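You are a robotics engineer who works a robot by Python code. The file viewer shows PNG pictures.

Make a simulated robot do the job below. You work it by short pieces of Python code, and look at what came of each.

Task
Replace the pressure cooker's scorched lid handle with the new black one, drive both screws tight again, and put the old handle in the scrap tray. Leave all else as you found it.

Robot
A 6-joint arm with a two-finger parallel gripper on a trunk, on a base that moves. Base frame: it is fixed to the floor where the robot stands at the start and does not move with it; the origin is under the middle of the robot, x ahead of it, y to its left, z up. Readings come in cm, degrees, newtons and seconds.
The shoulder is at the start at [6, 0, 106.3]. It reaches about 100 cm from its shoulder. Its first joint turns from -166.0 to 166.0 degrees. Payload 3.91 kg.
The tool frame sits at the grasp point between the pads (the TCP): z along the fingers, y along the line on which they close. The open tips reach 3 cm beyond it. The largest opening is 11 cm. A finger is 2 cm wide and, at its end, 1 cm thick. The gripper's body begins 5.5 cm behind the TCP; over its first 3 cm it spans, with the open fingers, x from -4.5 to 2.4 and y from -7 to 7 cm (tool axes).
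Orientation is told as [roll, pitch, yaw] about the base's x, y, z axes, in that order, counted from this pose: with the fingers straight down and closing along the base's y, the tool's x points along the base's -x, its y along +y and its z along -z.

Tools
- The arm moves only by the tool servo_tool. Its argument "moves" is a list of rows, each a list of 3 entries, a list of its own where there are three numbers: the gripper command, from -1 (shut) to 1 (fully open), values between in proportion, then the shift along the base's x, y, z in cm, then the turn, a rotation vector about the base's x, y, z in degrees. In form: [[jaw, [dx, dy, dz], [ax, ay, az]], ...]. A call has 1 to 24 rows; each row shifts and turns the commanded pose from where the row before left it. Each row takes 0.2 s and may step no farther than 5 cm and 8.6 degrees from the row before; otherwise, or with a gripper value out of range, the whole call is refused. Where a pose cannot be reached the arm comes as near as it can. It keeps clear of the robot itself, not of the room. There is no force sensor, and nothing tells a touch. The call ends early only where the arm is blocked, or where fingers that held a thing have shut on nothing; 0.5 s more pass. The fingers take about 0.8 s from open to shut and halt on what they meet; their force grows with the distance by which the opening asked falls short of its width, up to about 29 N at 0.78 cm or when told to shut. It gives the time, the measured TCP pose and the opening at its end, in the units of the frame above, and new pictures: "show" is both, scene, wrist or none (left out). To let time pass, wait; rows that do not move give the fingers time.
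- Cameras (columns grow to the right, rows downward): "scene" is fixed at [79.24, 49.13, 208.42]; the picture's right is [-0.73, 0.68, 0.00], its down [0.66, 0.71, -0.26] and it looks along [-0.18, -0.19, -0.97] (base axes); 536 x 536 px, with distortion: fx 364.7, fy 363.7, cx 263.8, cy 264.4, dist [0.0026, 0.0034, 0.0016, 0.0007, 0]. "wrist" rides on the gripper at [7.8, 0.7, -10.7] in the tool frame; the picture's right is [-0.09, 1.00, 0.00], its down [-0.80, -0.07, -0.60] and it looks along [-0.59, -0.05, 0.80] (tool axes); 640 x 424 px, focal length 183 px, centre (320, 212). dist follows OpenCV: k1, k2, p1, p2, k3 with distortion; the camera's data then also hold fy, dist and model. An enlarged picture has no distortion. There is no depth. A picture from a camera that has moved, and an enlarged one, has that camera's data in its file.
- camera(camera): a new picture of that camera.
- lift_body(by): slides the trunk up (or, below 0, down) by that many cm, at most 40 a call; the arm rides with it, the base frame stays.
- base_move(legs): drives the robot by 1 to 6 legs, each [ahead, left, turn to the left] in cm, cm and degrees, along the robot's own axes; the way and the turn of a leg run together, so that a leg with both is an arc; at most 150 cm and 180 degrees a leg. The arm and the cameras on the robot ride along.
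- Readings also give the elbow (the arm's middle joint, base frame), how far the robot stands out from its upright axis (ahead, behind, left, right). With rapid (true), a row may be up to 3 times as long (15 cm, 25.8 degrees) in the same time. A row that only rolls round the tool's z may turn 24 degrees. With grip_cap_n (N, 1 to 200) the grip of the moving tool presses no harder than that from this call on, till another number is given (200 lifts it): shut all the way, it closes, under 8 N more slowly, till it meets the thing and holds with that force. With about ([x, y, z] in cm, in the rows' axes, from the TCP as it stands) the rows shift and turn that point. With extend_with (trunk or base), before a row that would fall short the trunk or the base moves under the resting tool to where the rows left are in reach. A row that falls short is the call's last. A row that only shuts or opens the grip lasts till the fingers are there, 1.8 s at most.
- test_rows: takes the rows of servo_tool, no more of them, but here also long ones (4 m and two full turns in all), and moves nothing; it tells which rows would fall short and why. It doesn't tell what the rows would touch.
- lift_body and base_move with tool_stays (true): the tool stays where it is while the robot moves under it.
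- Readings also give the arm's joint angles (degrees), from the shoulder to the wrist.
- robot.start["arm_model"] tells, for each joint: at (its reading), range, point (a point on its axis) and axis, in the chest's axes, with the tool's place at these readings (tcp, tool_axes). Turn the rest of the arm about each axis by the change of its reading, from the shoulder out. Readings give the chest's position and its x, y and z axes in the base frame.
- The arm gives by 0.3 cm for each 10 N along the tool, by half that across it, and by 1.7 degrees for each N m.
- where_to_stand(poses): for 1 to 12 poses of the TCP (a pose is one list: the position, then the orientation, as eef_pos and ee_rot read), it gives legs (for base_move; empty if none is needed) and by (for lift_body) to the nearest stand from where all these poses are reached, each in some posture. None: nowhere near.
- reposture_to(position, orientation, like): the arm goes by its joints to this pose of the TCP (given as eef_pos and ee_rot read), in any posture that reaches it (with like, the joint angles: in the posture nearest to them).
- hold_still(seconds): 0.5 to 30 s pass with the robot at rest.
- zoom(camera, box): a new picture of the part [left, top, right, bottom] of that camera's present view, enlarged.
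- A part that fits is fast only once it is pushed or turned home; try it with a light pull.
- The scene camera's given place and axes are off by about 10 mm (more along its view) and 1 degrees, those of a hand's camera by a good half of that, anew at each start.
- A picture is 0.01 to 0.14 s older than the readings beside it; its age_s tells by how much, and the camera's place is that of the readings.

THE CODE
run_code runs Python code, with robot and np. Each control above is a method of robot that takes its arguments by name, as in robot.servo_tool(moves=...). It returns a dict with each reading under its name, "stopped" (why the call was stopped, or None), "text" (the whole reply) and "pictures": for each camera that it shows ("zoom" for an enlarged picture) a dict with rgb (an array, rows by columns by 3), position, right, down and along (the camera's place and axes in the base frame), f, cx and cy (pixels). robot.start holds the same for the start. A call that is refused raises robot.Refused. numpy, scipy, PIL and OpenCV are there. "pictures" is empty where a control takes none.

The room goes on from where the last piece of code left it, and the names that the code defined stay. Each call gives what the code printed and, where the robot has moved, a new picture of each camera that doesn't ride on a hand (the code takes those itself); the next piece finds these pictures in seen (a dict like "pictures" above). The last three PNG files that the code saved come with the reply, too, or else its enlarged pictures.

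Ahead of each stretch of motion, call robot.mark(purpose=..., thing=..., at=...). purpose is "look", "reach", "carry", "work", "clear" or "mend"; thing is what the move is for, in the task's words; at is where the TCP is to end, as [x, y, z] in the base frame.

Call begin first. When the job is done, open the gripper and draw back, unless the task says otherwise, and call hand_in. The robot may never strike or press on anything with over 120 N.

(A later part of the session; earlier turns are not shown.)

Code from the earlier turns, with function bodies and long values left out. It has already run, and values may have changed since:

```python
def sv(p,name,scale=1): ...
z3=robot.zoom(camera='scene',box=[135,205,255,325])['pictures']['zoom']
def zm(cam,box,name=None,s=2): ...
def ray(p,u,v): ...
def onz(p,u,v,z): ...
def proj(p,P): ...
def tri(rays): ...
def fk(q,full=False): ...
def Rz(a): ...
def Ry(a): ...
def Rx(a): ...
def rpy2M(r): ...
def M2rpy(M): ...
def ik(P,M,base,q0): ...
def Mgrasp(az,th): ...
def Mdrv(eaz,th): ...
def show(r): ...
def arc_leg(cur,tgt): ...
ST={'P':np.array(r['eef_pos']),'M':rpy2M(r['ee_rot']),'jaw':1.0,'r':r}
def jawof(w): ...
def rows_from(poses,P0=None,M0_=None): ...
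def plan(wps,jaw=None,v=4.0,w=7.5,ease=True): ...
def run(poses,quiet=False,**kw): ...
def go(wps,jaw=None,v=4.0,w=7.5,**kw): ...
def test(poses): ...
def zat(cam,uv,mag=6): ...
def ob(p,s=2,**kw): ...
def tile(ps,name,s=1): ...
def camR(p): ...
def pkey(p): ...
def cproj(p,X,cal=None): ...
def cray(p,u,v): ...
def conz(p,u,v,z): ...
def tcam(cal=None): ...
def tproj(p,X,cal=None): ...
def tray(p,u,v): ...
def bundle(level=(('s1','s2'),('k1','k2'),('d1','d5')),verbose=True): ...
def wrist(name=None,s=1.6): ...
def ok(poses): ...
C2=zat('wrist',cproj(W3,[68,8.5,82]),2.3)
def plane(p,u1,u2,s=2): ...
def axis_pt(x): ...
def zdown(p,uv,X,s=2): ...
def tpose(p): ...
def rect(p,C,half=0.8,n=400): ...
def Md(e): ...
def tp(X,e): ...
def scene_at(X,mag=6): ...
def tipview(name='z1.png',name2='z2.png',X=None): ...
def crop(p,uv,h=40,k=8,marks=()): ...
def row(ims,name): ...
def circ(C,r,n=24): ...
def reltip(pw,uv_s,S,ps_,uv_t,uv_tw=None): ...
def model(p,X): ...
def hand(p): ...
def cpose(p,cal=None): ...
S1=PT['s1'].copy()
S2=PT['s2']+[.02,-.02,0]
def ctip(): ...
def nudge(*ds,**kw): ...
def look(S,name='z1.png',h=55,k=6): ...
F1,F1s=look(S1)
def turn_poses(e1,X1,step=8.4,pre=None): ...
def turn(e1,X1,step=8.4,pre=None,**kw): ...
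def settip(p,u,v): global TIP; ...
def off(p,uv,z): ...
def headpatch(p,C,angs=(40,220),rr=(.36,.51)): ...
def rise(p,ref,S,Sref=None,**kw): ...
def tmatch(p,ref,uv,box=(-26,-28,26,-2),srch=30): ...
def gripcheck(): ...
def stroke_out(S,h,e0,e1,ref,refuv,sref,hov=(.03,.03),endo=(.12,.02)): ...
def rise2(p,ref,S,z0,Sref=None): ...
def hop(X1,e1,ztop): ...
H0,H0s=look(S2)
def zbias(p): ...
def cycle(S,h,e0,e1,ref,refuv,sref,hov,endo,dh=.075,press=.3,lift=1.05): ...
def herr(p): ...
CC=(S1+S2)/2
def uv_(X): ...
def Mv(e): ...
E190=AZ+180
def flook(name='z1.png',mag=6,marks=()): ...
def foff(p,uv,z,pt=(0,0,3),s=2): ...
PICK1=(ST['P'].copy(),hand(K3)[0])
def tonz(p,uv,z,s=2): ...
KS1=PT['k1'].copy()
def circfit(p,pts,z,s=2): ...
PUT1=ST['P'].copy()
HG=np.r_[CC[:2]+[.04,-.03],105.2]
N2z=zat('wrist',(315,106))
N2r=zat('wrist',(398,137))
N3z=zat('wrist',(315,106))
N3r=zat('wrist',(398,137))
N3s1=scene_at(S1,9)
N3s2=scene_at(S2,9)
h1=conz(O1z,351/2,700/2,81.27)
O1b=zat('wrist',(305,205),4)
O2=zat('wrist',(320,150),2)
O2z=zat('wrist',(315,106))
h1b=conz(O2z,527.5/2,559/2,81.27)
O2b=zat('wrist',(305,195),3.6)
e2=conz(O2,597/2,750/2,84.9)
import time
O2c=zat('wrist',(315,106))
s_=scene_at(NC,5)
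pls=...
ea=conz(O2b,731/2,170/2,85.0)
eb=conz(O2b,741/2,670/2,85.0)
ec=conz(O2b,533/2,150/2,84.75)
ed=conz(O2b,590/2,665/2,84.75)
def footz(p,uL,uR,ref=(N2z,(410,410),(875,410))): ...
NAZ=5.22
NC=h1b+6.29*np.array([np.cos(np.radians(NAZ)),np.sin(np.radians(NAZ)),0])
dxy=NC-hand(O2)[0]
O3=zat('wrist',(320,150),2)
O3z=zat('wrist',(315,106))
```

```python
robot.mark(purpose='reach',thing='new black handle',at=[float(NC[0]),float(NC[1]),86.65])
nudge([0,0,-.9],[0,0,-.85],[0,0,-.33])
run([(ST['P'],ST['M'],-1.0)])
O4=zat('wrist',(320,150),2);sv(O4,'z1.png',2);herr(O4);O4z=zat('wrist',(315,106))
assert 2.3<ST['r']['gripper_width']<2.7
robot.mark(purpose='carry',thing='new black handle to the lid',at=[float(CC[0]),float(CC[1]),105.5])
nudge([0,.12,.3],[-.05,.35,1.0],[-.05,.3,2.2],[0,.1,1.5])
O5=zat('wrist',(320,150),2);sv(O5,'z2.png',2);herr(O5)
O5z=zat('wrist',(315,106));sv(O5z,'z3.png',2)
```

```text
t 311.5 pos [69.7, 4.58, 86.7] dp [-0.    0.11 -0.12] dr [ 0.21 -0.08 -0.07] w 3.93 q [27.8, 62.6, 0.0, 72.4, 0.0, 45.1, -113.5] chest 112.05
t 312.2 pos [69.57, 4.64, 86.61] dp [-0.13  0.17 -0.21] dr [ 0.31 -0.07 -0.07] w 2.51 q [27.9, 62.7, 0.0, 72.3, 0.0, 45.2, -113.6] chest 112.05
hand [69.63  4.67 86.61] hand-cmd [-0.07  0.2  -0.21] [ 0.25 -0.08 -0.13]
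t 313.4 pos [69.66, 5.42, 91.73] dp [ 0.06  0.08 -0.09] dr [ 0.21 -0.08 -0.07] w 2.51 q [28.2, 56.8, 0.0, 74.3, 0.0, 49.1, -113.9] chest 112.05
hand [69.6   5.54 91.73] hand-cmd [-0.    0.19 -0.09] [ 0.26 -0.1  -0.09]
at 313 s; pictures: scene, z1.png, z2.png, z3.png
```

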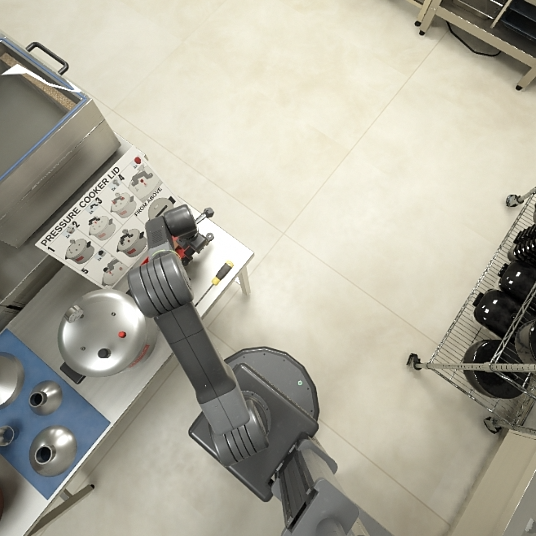

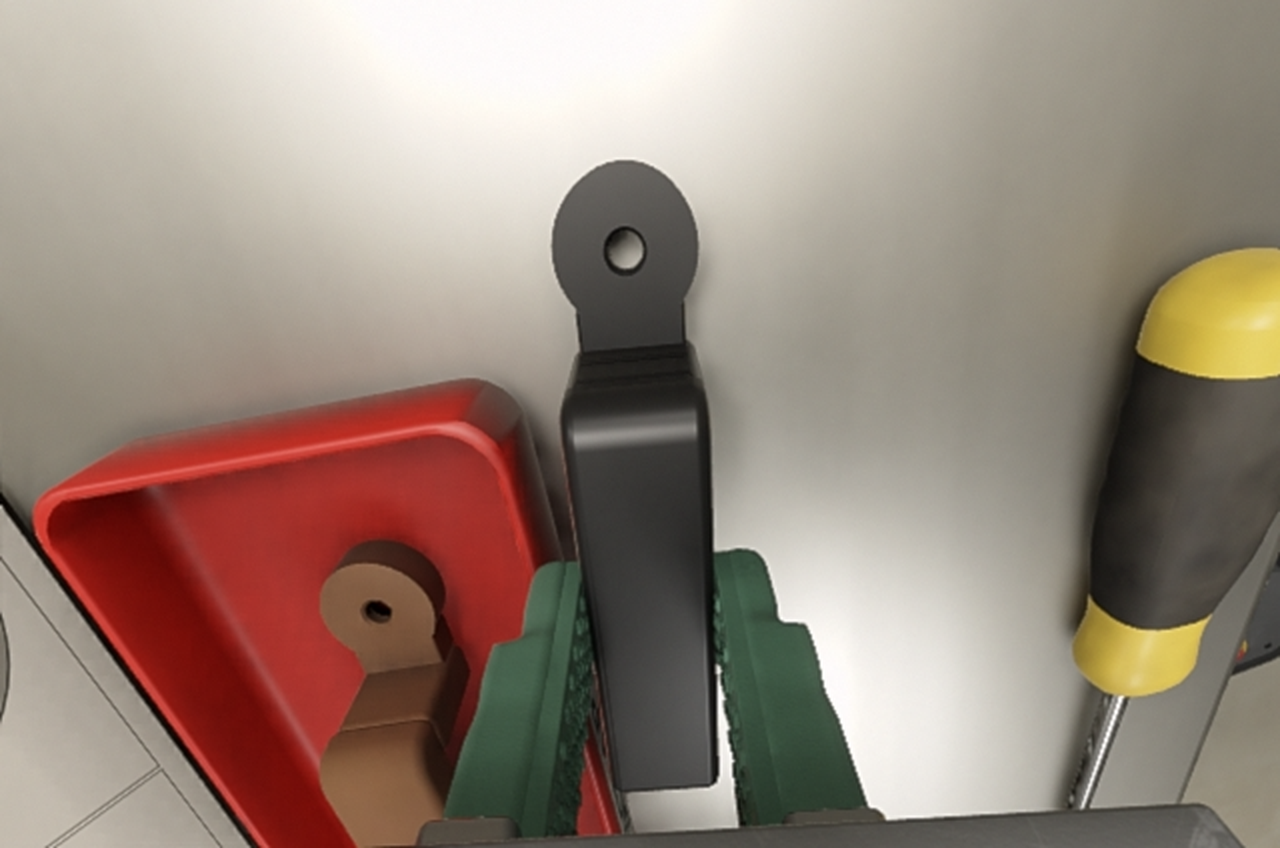

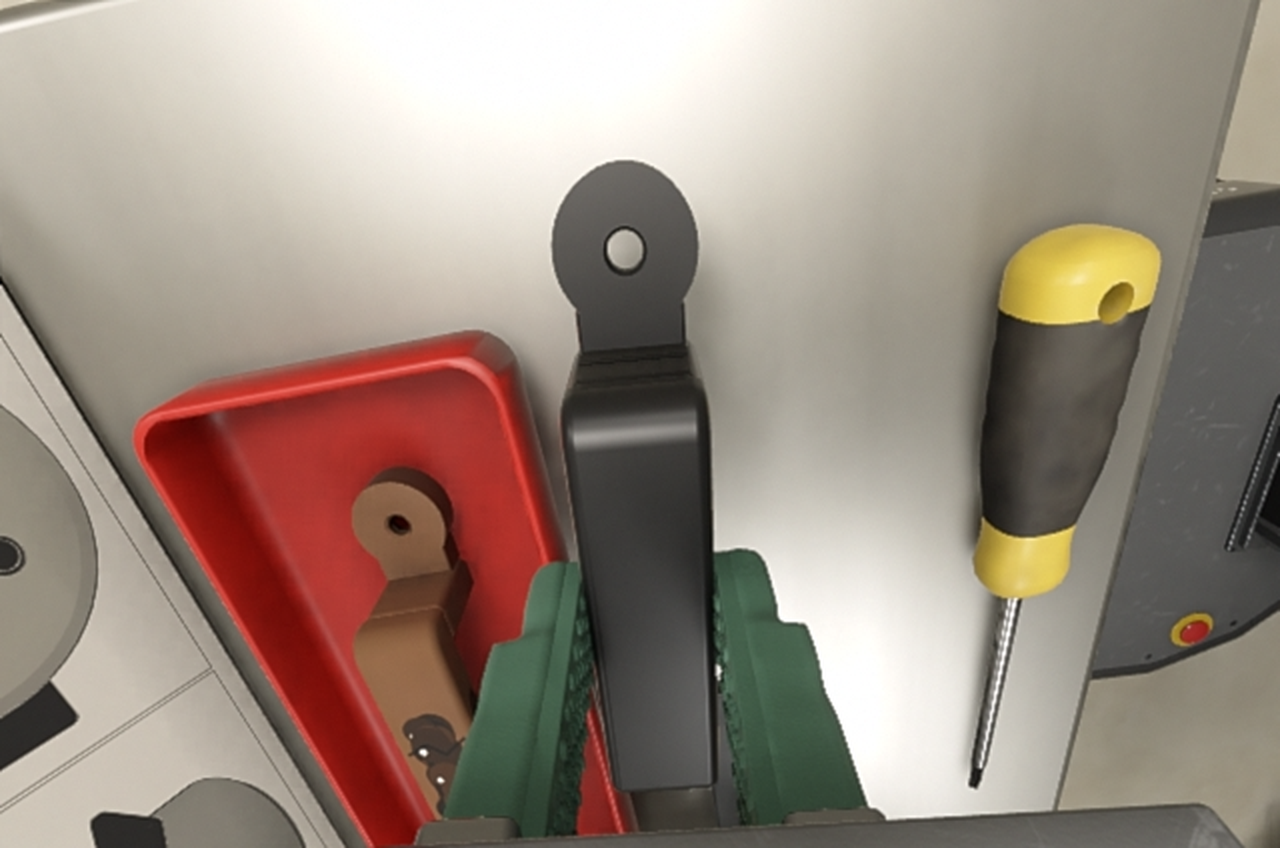

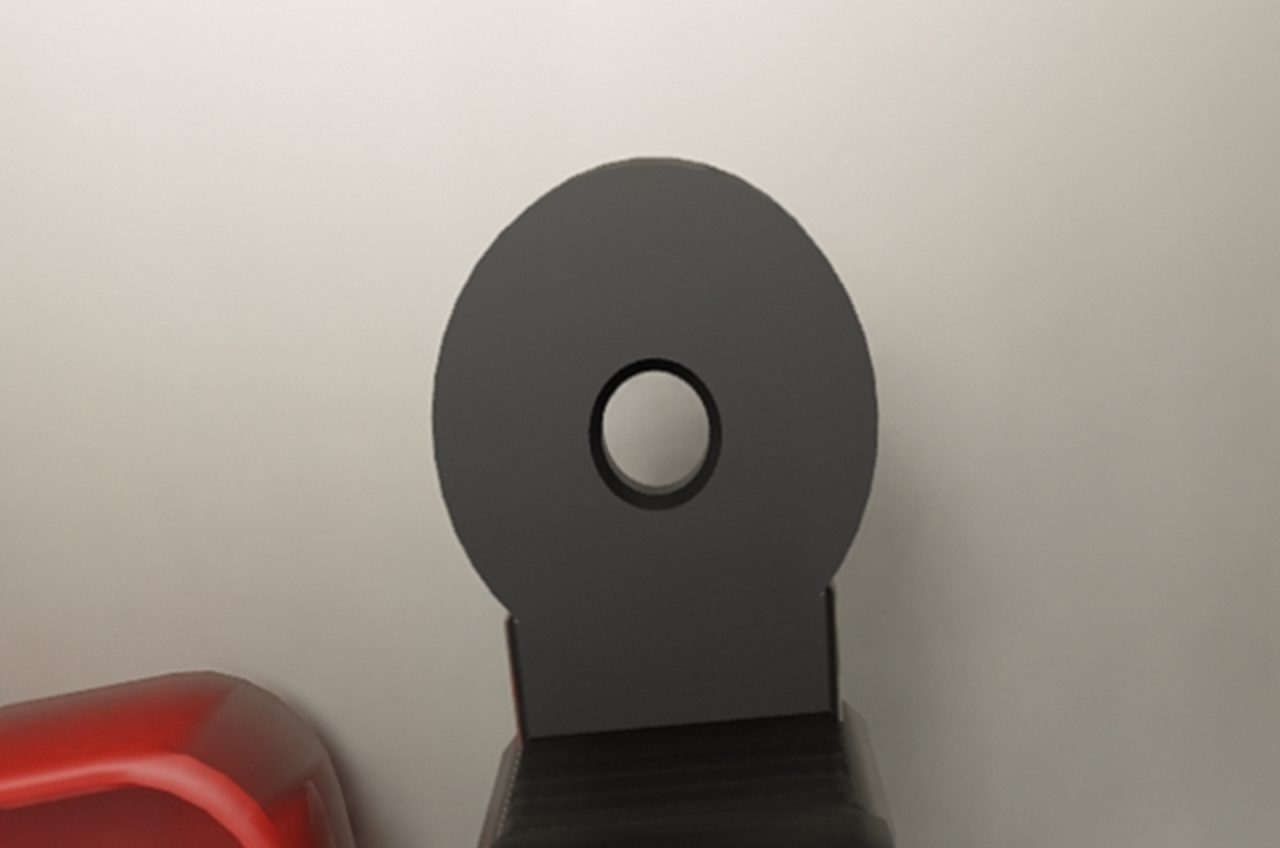

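```python
HV=HG+[0,0,2.2]
run(ok(plan([([74,6,104],Mv(186.5)),([90,7.5,112],Mv(188.5)),([104,9.4,112],Mv(E190)),(HV+[0,0,2.5],Mv(E190)),(HV,Mv(E190))],v=3.6)))
Q1=zat('wrist',(320,150),2);herr(Q1)
Q1z=zat('wrist',(315,106));Q1r=zat('wrist',(398,137));Q1s1=scene_at(S1,9);Q1s2=scene_at(S2,9)
tile([N3z,Q1z,N3r,Q1r],'z1.png')
def two(ps,name,z):
    ims=[]
    for p,S in ps:
        X=np.r_[S[:2],z];ims.append(crop(p,cproj(p,np.r_[S[:2],101]),50,6,marks=[([cproj(p,x) for x in circ(X,1.39,36)],'lime'),([cproj(p,x) for x in circ(X,.41,16)],'lime'),(cproj(p,np.r_[S[:2],100.12]),'red')]))
    row(ims,name)
two([(N3s1,S1),(N3s2,S2)],'z2.png',101.77);two([(Q1s1,S1),(Q1s2,S2)],'z3.png',101.77)
```

```text
every row is in reach
t 317.5 pos [108.03, 10.24, 107.3] dp [-0.2   0.07 -0.1 ] dr [ 0.38  0.17 -0.09] w 2.51 q [-14.5, 34.7, 0.0, 85.5, 0.2, 60.1, -75.8] chest 112.03
hand [108.07  10.3  107.26] hand-cmd [-0.16  0.14 -0.14] [ 0.46  0.09 -0.07]
crop origin 213 215 k 6
crop origin 209 220 k 6
crop origin 213 215 k 6
crop origin 209 220 k 6
at 318 s; pictures: scene, z1.png, z2.png, z3.png
```

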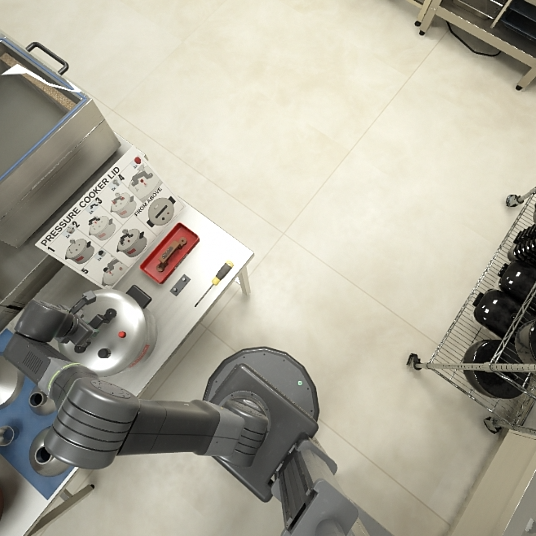

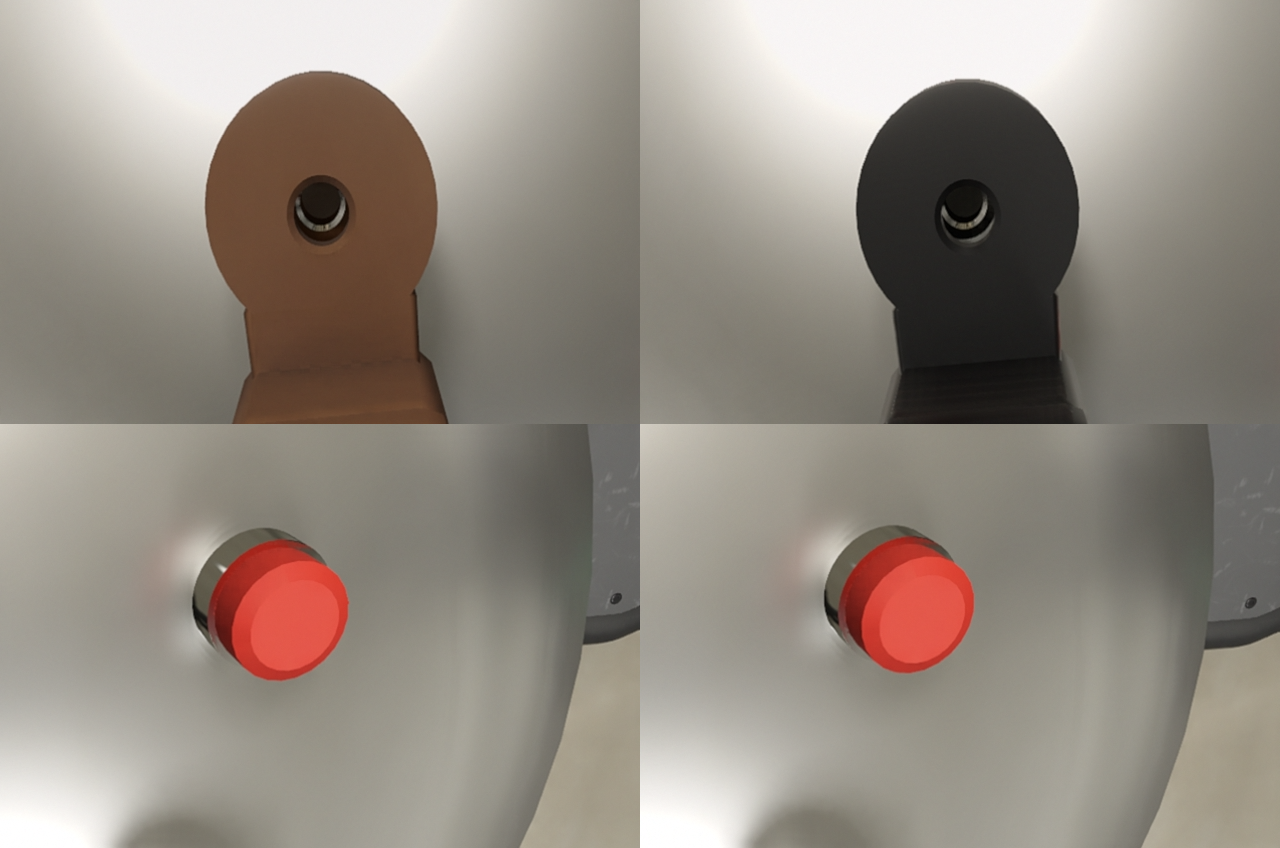

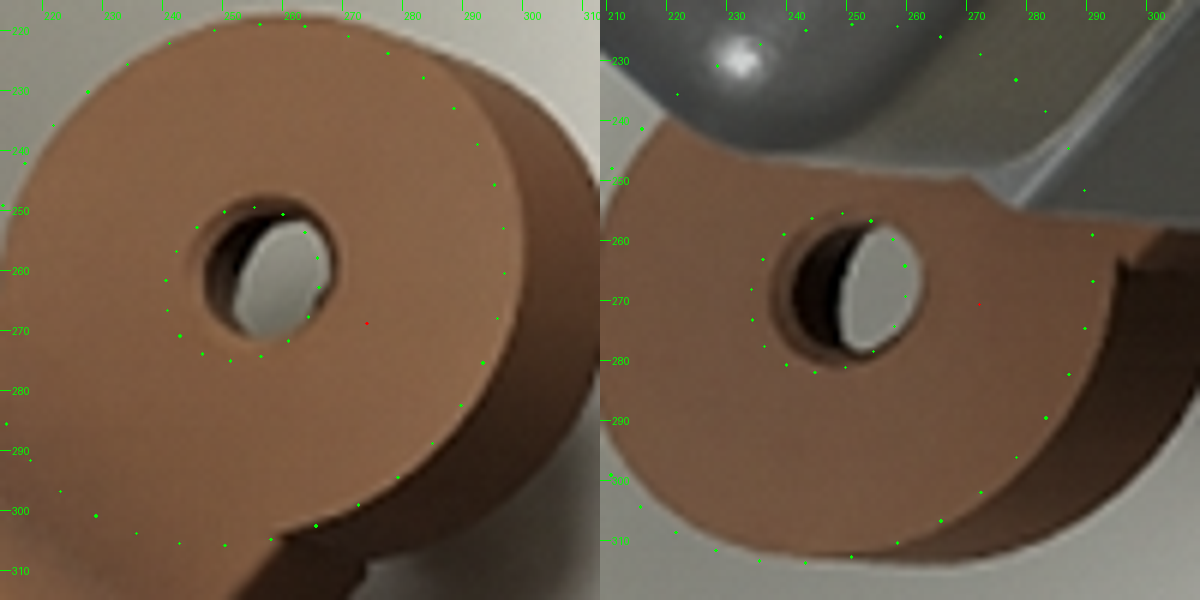

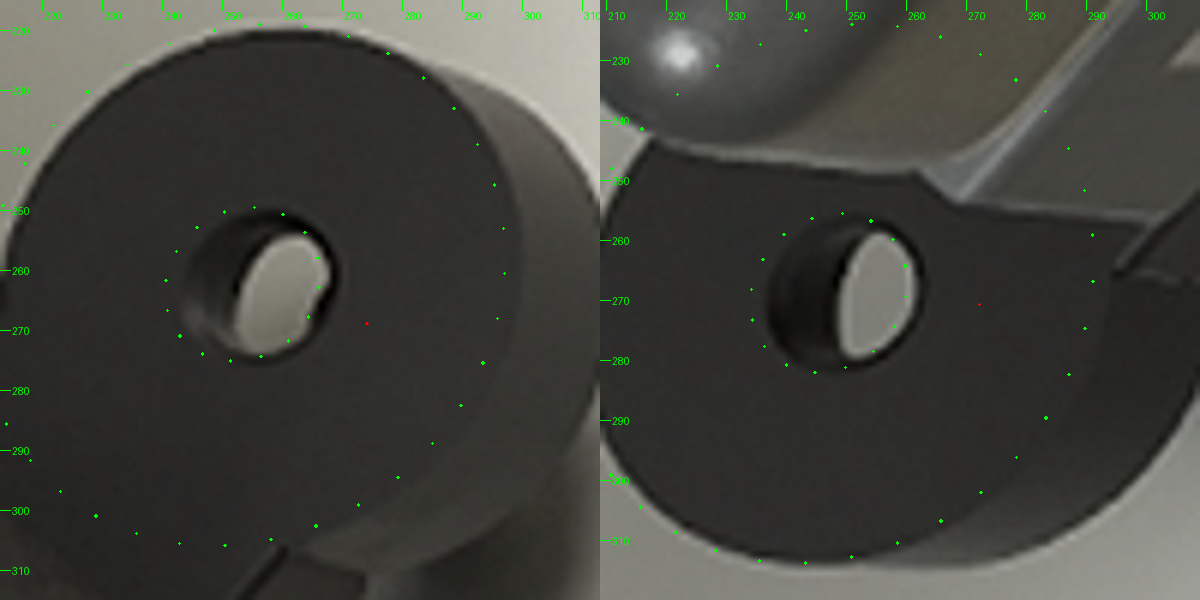

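```python
nudge([.07,-.08,-.35],[0,0,-.35],[0,0,-.3],[0,0,-.3],[0,0,-.25],[0,0,-.15])
Q2=zat('wrist',(320,150),2);herr(Q2)
Q2z=zat('wrist',(315,106));Q2r=zat('wrist',(398,137));Q2s1=scene_at(S1,9);Q2s2=scene_at(S2,9)
tile([N2z,Q2z,N2r,Q2r],'z1.png')
def two(ps,name,z=100.12):
    ims=[]
    for p,S in ps:
        X=np.r_[S[:2],z];ims.append(crop(p,cproj(p,np.r_[S[:2],99.8]),60,5,marks=[([cproj(p,x) for x in circ(X,1.39,36)],'lime'),([cproj(p,x) for x in circ(X,.41,16)],'lime')]))
    row(ims,name)
two([(F1s,S1),(H0s,S2)],'z2.png');two([(Q2s1,S1),(Q2s2,S2)],'z3.png')
```

```text
t 318.9 pos [108.16, 10.06, 105.69] dp [-0.14 -0.03 -0.01] dr [ 0.41 -0.03  0.01] w 2.51 q [-14.6, 36.2, 0.0, 86.1, 0.2, 57.9, -75.8] chest 112.03
hand [108.2   10.13 105.7 ] hand-cmd [-0.1   0.04  0.  ] [ 0.35 -0.01 -0.  ]
crop origin 218 210 k 5
crop origin 217 211 k 5
crop origin 218 210 k 5
crop origin 217 211 k 5
at 319 s; pictures: scene, z1.png, z2.png, z3.png
```

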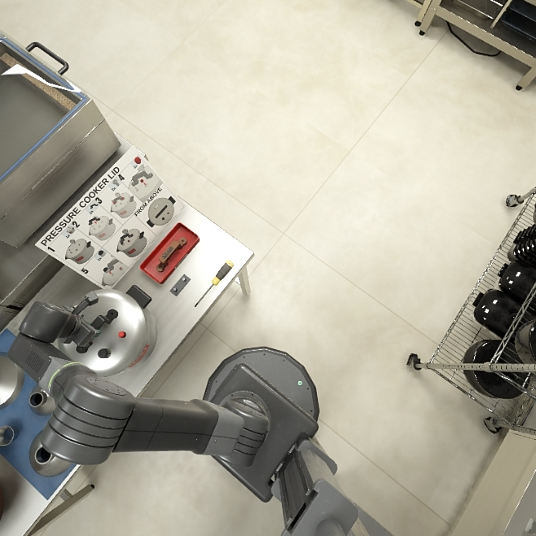

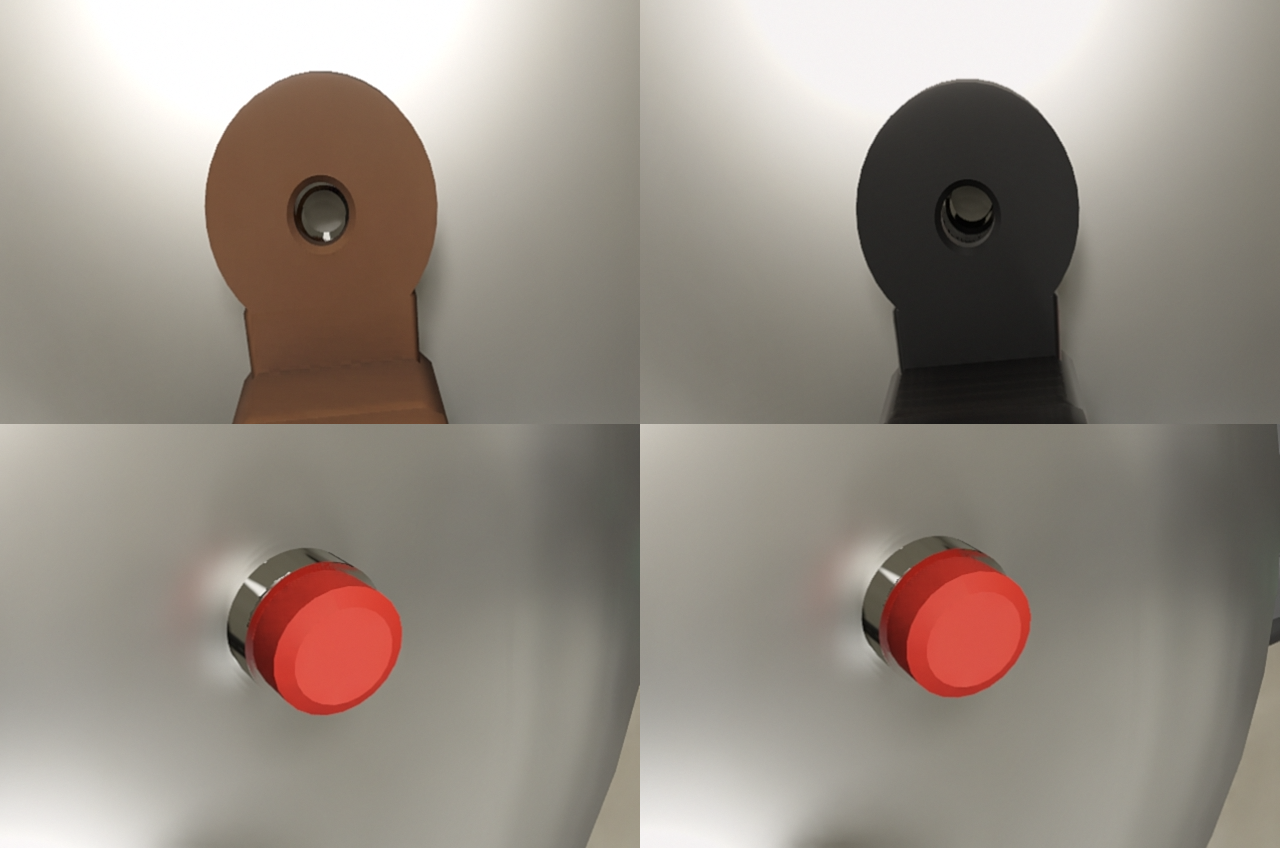

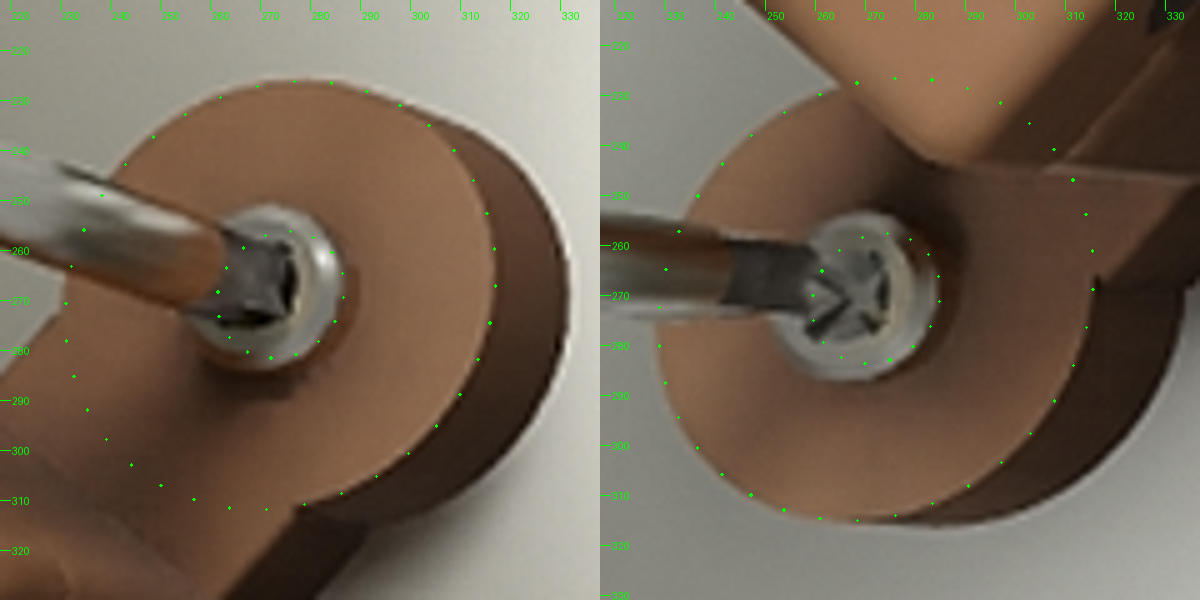

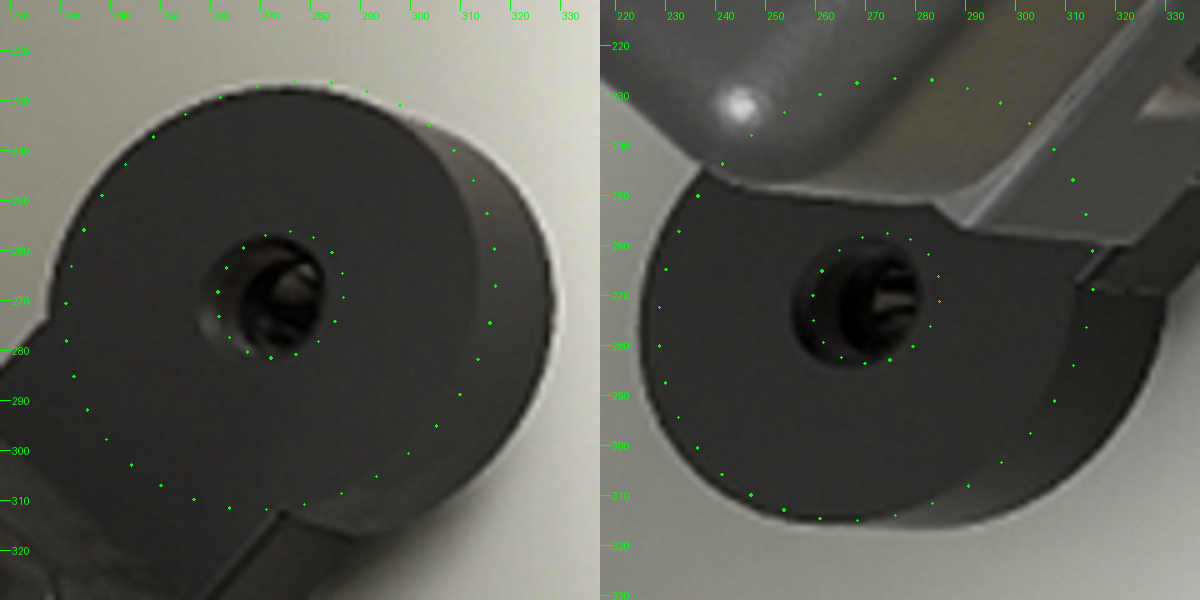

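```python
robot.mark(purpose='work',thing='new black handle: press home',at=[float(CC[0]),float(CC[1]),105.5])
nudge([-.08,-.01,-.15],[0,0,-.2],[0,0,-.1])
Q3=zat('wrist',(320,150),2);herr(Q3)
Q3z=zat('wrist',(315,106));Q3r=zat('wrist',(398,137));Q3s1=scene_at(S1,9);Q3s2=scene_at(S2,9)
tile([N2z,Q3z,Q2r,Q3r],'z1.png');two([(Q3s1,S1),(Q3s2,S2)],'z2.png')
```

```text
t 319.7 pos [108.15, 10.07, 105.68] dp [-0.07 -0.01  0.43] dr [ 0.31 -0.05  0.01] w 2.51 q [-14.5, 36.4, 0.0, 86.1, 0.2, 57.9, -75.8] chest 112.13
hand [108.18  10.13 105.69] hand-cmd [-0.03  0.06  0.44] [ 0.3  -0.03 -0.  ]
crop origin 218 210 k 5
crop origin 217 211 k 5
at 320 s; pictures: scene, z1.png, z2.png
```

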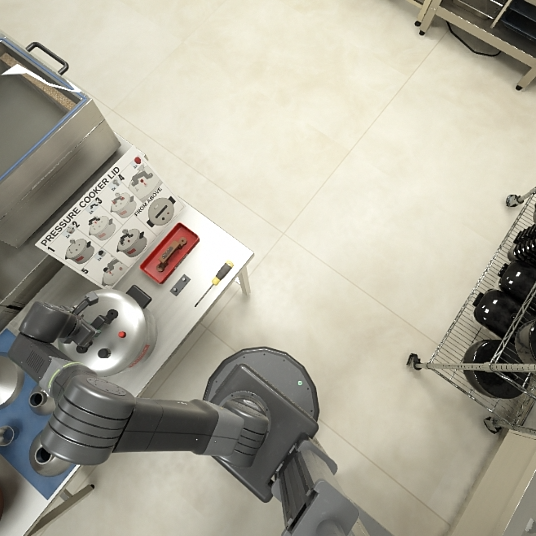

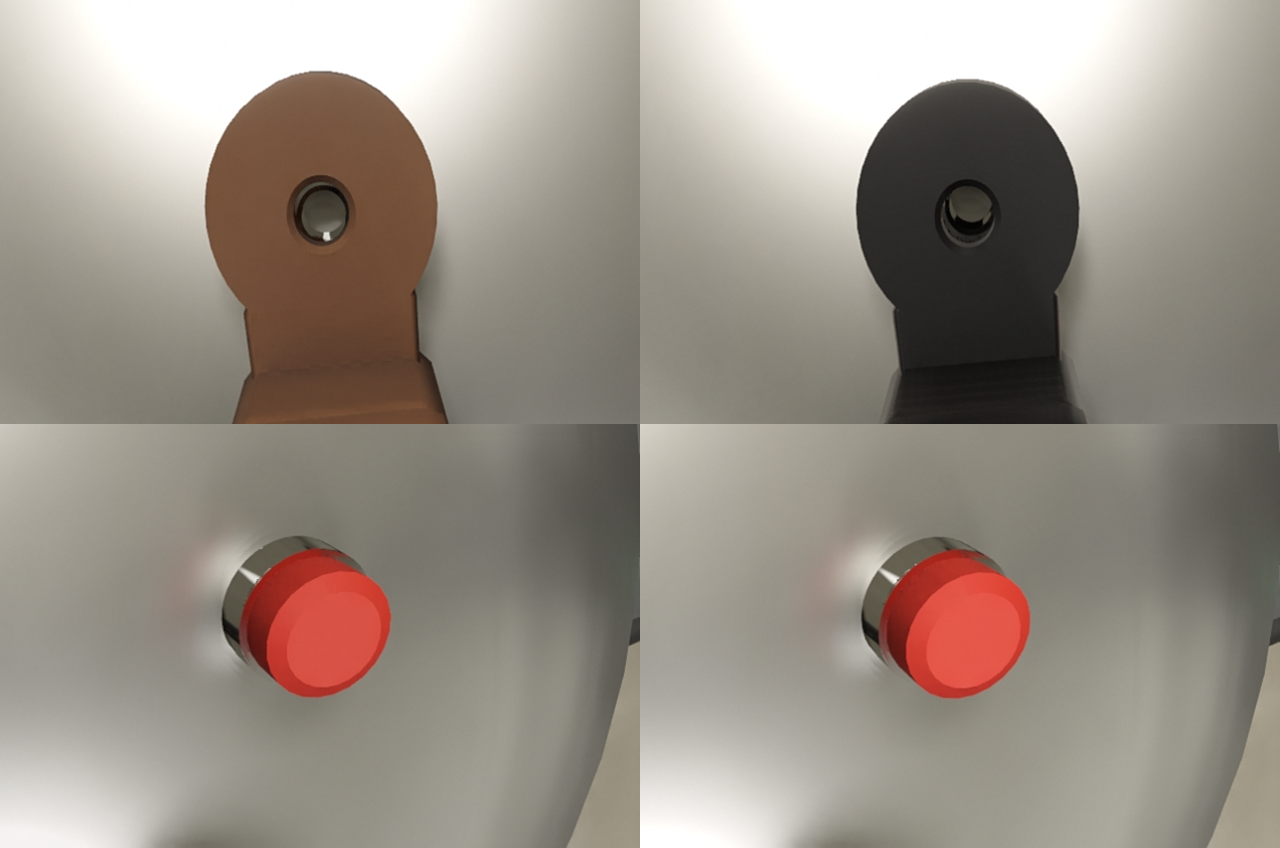

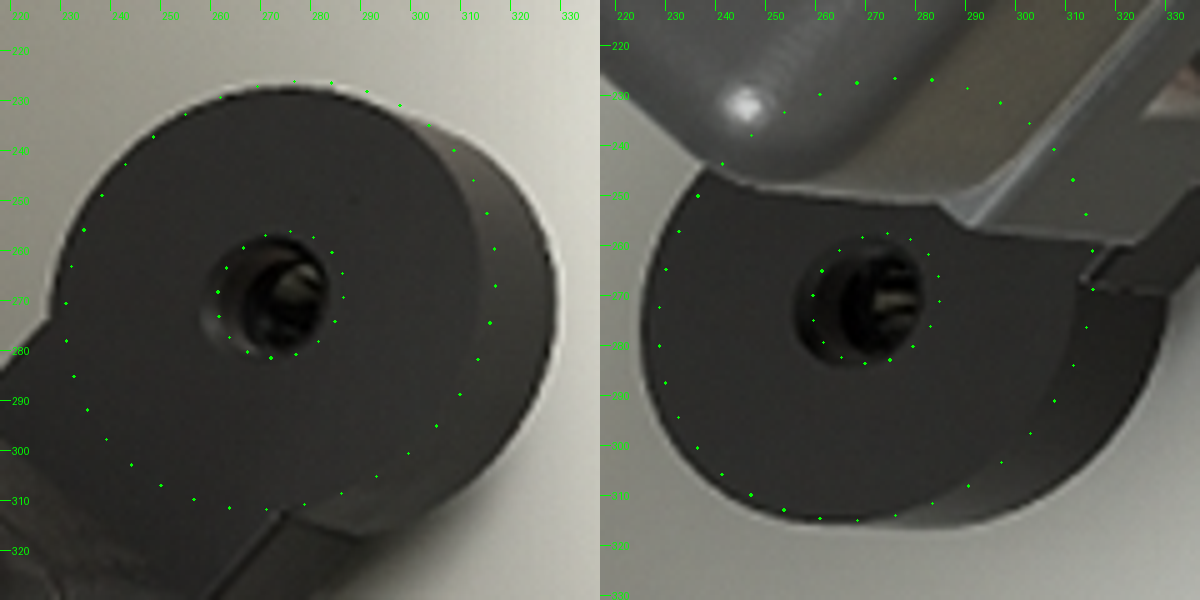

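```python
nudge([0,0,.4],[-.03,.01,.28],[-.04,.01,0])
Q4z=zat('wrist',(315,106));herr(Q4z);Q4r=zat('wrist',(398,137));Q4s1=scene_at(S1,9);Q4s2=scene_at(S2,9)
def gam(p,g=.55): return dict(p,rgb=(255*(p['rgb']/255.)**g).astype('u1'))
row([crop(gam(N2z),(321,214),50,4),crop(gam(Q3z),(327,217),50,4),crop(gam(Q4z),(327,217),50,4)],'z1.png');two([(gam(Q4s1),S1),(gam(Q4s2),S2)],'z2.png')
```

```text
t 320.6 pos [108.25, 10.19, 105.72] dp [ 0.1   0.09 -0.21] dr [ 0.39  0.07 -0.09] w 2.51 q [-14.6, 36.1, 0.0, 86.2, 0.1, 58.1, -75.7] chest 111.94
hand [108.19  10.3  105.73] hand-cmd [ 0.05  0.2  -0.2 ] [ 0.42  0.08 -0.13]
crop origin 271 164 k 4
crop origin 277 167 k 4
crop origin 277 167 k 4
crop origin 218 210 k 5
crop origin 217 211 k 5
at 321 s; pictures: scene, z1.png, z2.png
```

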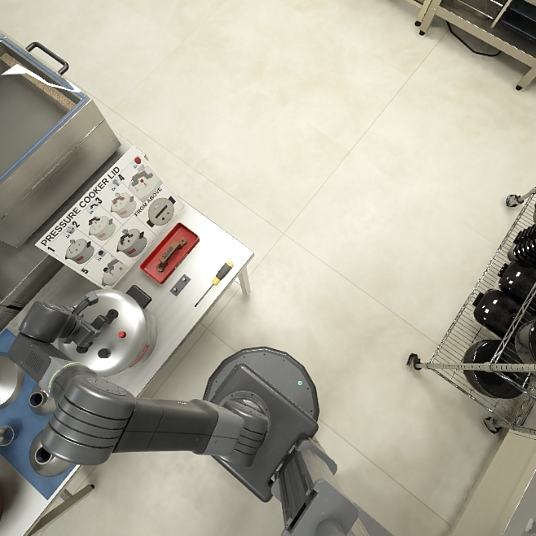

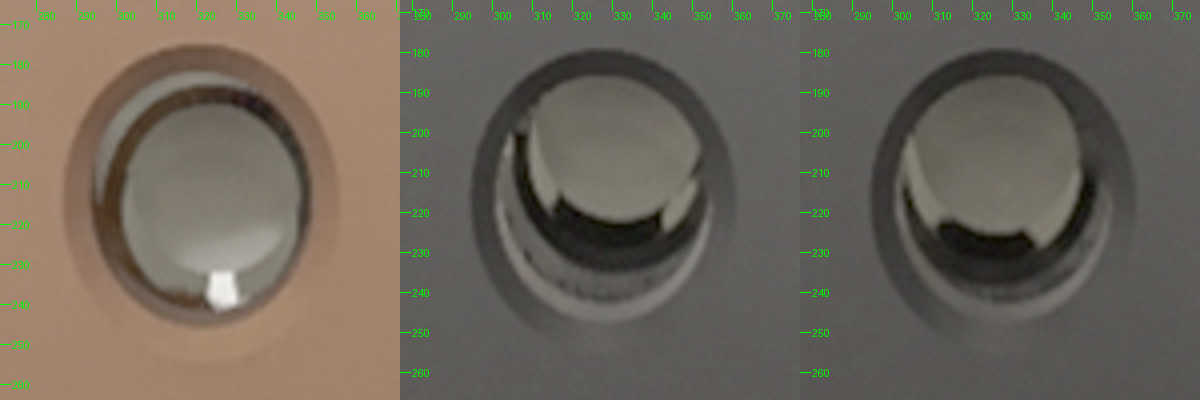

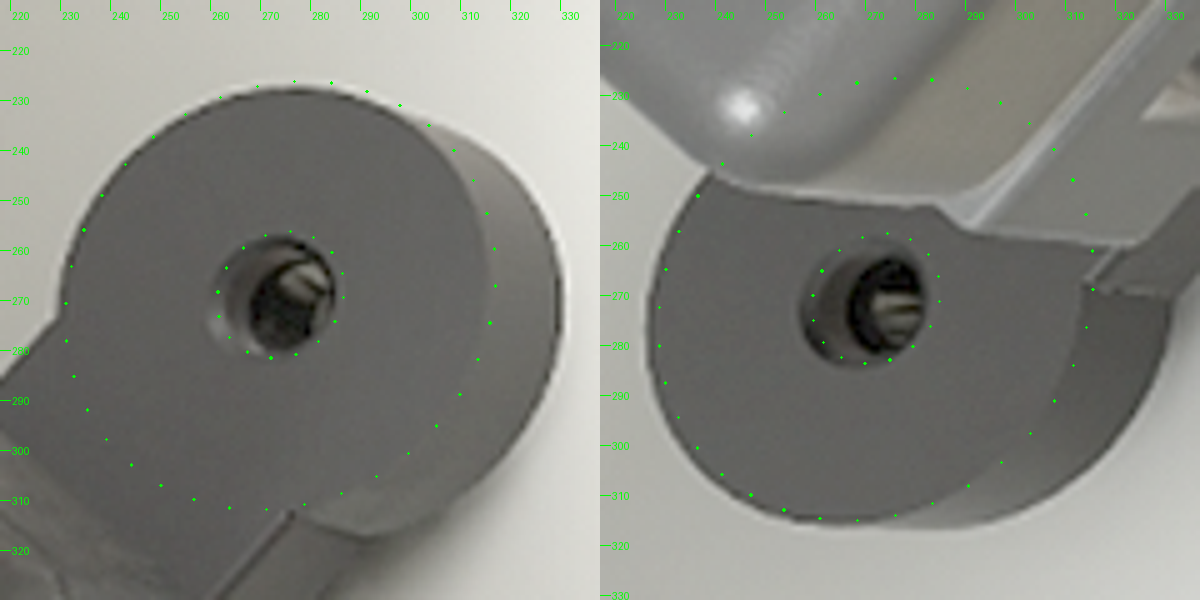

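```python
nudge([-.07,-.03,0],[0,0,-.18])
Q5z=zat('wrist',(315,106));herr(Q5z);Q5s1=scene_at(S1,9);Q5s2=scene_at(S2,9)
robot.mark(purpose='clear',thing='new black handle',at=[float(CC[0]),float(CC[1]),111])
run([(ST['P'],ST['M'],jawof(4.2))])
Q6z=zat('wrist',(315,106));herr(Q6z);Q6s1=scene_at(S1,9);Q6s2=scene_at(S2,9)
row([crop(gam(N2z),(321,214),50,4),crop(gam(Q5z),(327,217),50,4),crop(gam(Q6z),(327,217),50,4)],'z1.png');two([(gam(Q6s1),S1),(gam(Q6s2),S2)],'z2.png')
```

```text
t 321.2 pos [108.07, 10.17, 105.56] dp [-0.01  0.1  -0.19] dr [ 0.43 -0.13  0.01] w 2.51 q [-14.4, 36.1, 0.0, 86.4, 0.2, 57.8, -75.9] chest 111.96
hand [108.05  10.25 105.58] hand-cmd [-0.02  0.19 -0.17] [ 0.38 -0.1  -0.08]
t 322.0 pos [108.06, 10.1, 105.38] dp [-0.02  0.03 -0.37] dr [ 0.41 -0.03 -0.09] w 4.2 q [-14.4, 36.3, 0.0, 86.3, 0.2, 57.7, -75.9] chest 111.94
hand [108.07  10.21 105.45] hand-cmd [-0.01  0.14 -0.3 ] [ 0.47 -0.07 -0.06]
crop origin 271 164 k 4
crop origin 277 167 k 4
crop origin 277 167 k 4
crop origin 218 210 k 5
crop origin 217 211 k 5
at 322 s; pictures: scene, z1.png, z2.png
```

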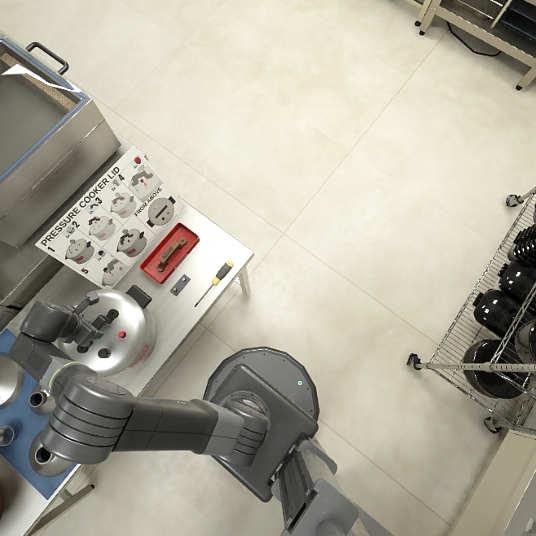

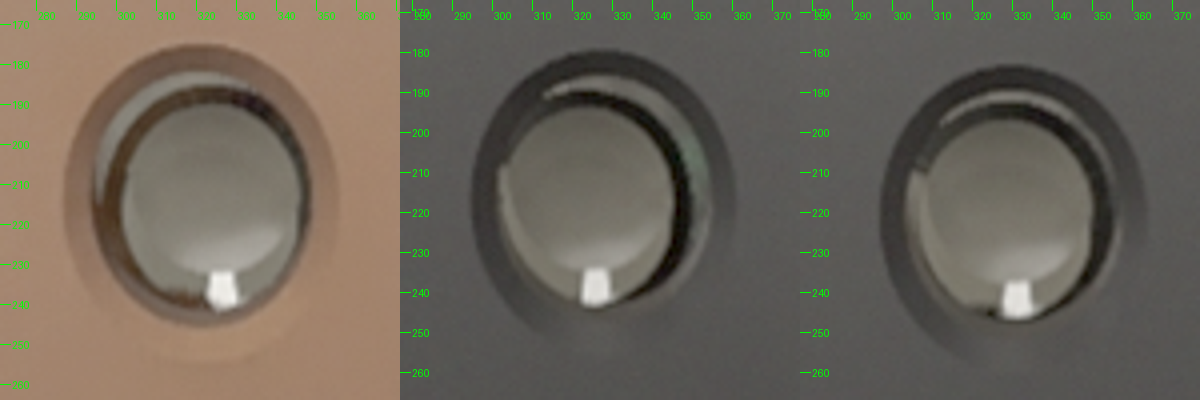

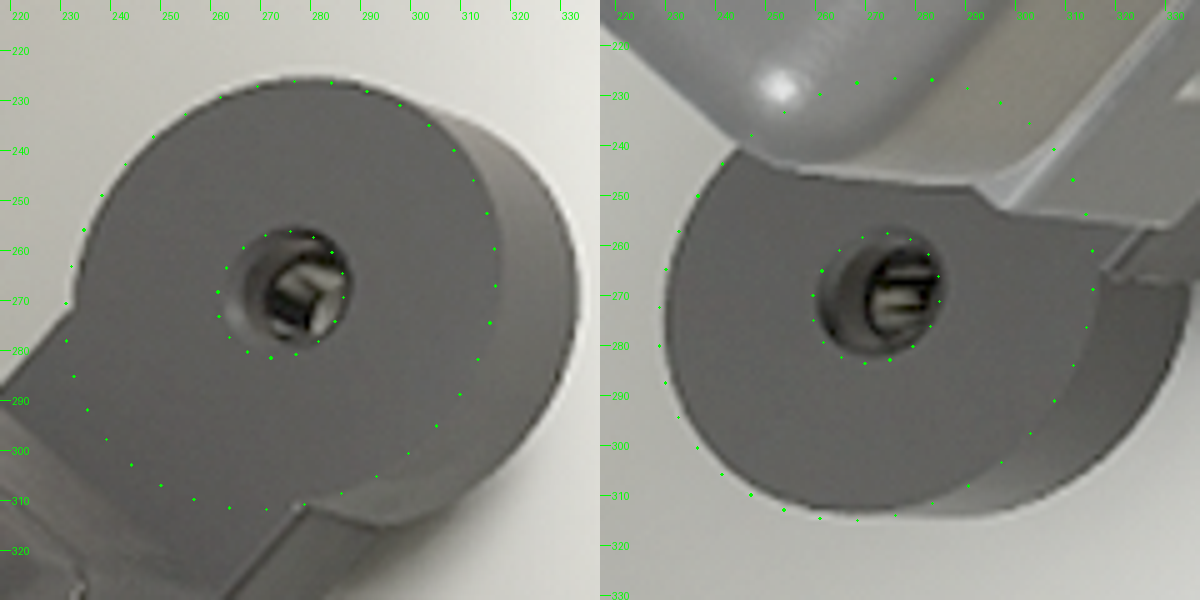

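```python
robot.mark(purpose='reach',thing='first screw in the stand',at=[80.15,9.45,84.5])
ps=plan([(ST['P']+[0,0,4.2],Mv(E190)),([100,9.6,111.5],Mv(E190)),([85.5,9.4,106],Mv(E190)),(np.r_[PUT1[:2],92],Mv(E190)),(PUT1+[-.03,0,1.5],Mv(E190))],v=3.7)
ps=[(p,m,jawof(np.interp(i,[0,3,9],[4.2,4.2,2.2]))) for i,(p,m,j) in enumerate(ps)]
run(ps)
R1=flook(marks=[np.r_[KS1[:2],82.0]])
```

```text
t 326.2 pos [80.08, 9.4, 86.25] dp [-0.11  0.04  0.01] dr [ 0.54 -0.21  0.01] w 2.17 q [18.2, 57.6, 0.0, 88.0, 0.2, 34.8, -108.7] chest 112.07
hand [80.16  9.47 86.17] hand-cmd [-0.03  0.11 -0.07] [ 0.56 -0.19  0.02]
mark 637.9 429.2
at 326 s; pictures: scene, z1.png
```

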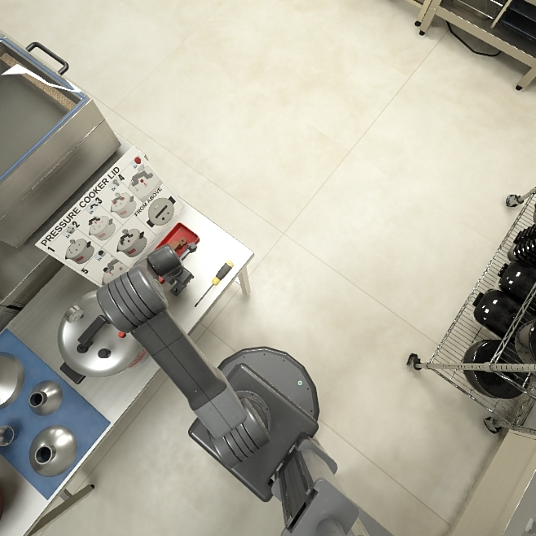

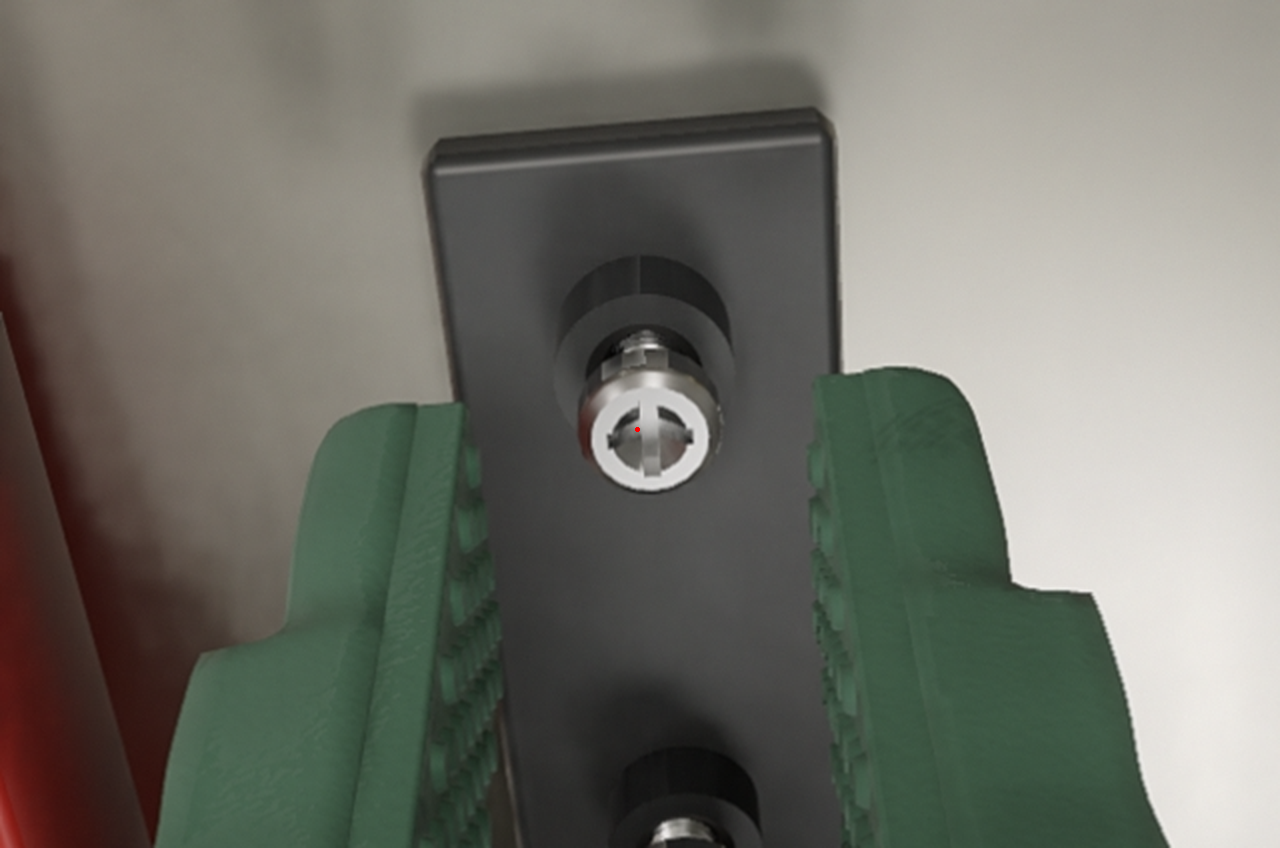

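```python
d=foff(R1,(651,439),82.08)
dz=-d[2]-.5
nudge([-d[0],-d[1],dz*.4],[0,0,dz*.4],[0,0,dz*.2])
run([(ST['P'],ST['M'],-1.0)],grip_cap_n=12)
R2=flook('z1.png')
assert .85<ST['r']['gripper_width']<1.15
robot.mark(purpose='carry',thing='first screw into the new handle',at=[102,9.1,103.5])
P_=ST['P'].copy();T_=PICK1[0]+[-.03,.02,1.45]
pre=[(P_+[0,0,.3],ST['M'],-1.),(P_+[0,0,.9],ST['M'],-1.)]
ST['P']=P_+[0,0,.9];ps=plan([(P_+[0,0,8],Mv(E190)),([86,9.3,105],Mv(E190)),([97,9.1,108],Mv(E190)),(T_+[-.3,0,1.2],Mv(E190)),(T_,Mv(E190))],v=3.7);ST['P']=P_
run(pre+ps)
R3=flook('z2.png',marks=[np.r_[S1[:2],100.12]])
sv(gam(R3),'z3.png',2)
```

```text
pt - target [ 0.   -0.02  1.09] target [80.17  9.52 82.08]
t 327.2 pos [80.19, 9.43, 84.43] dp [ 0.01  0.05 -0.22] dr [ 0.54 -0.21  0.01] w 2.17 q [18.2, 59.6, 0.0, 87.8, 0.3, 33.1, -108.6] chest 112.07
t 328.6 pos [80.22, 9.42, 84.43] dp [ 0.04  0.04 -0.22] dr [ 0.53 -0.11  0.01] w 1.01 q [18.1, 59.6, 0.0, 87.9, 0.0, 32.9, -108.3] chest 112.07
hand [80.25  9.53 84.41] hand-cmd [ 0.07  0.15 -0.23] [ 0.49 -0.04  0.01]
t 332.5 pos [102.1, 9.03, 105.09] dp [ 0.07 -0.01 -0.11] dr [0.61 0.   0.11] w 1.0 q [-7.4, 36.4, 0.0, 87.1, 0.2, 56.9, -83.0] chest 112.12
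hand [102.08   9.06 105.09] hand-cmd [ 0.05  0.02 -0.11] [ 0.55 -0.02  0.  ]
mark 652.4 373.6
at 332 s; pictures: scene, z1.png, z2.png, z3.png
```

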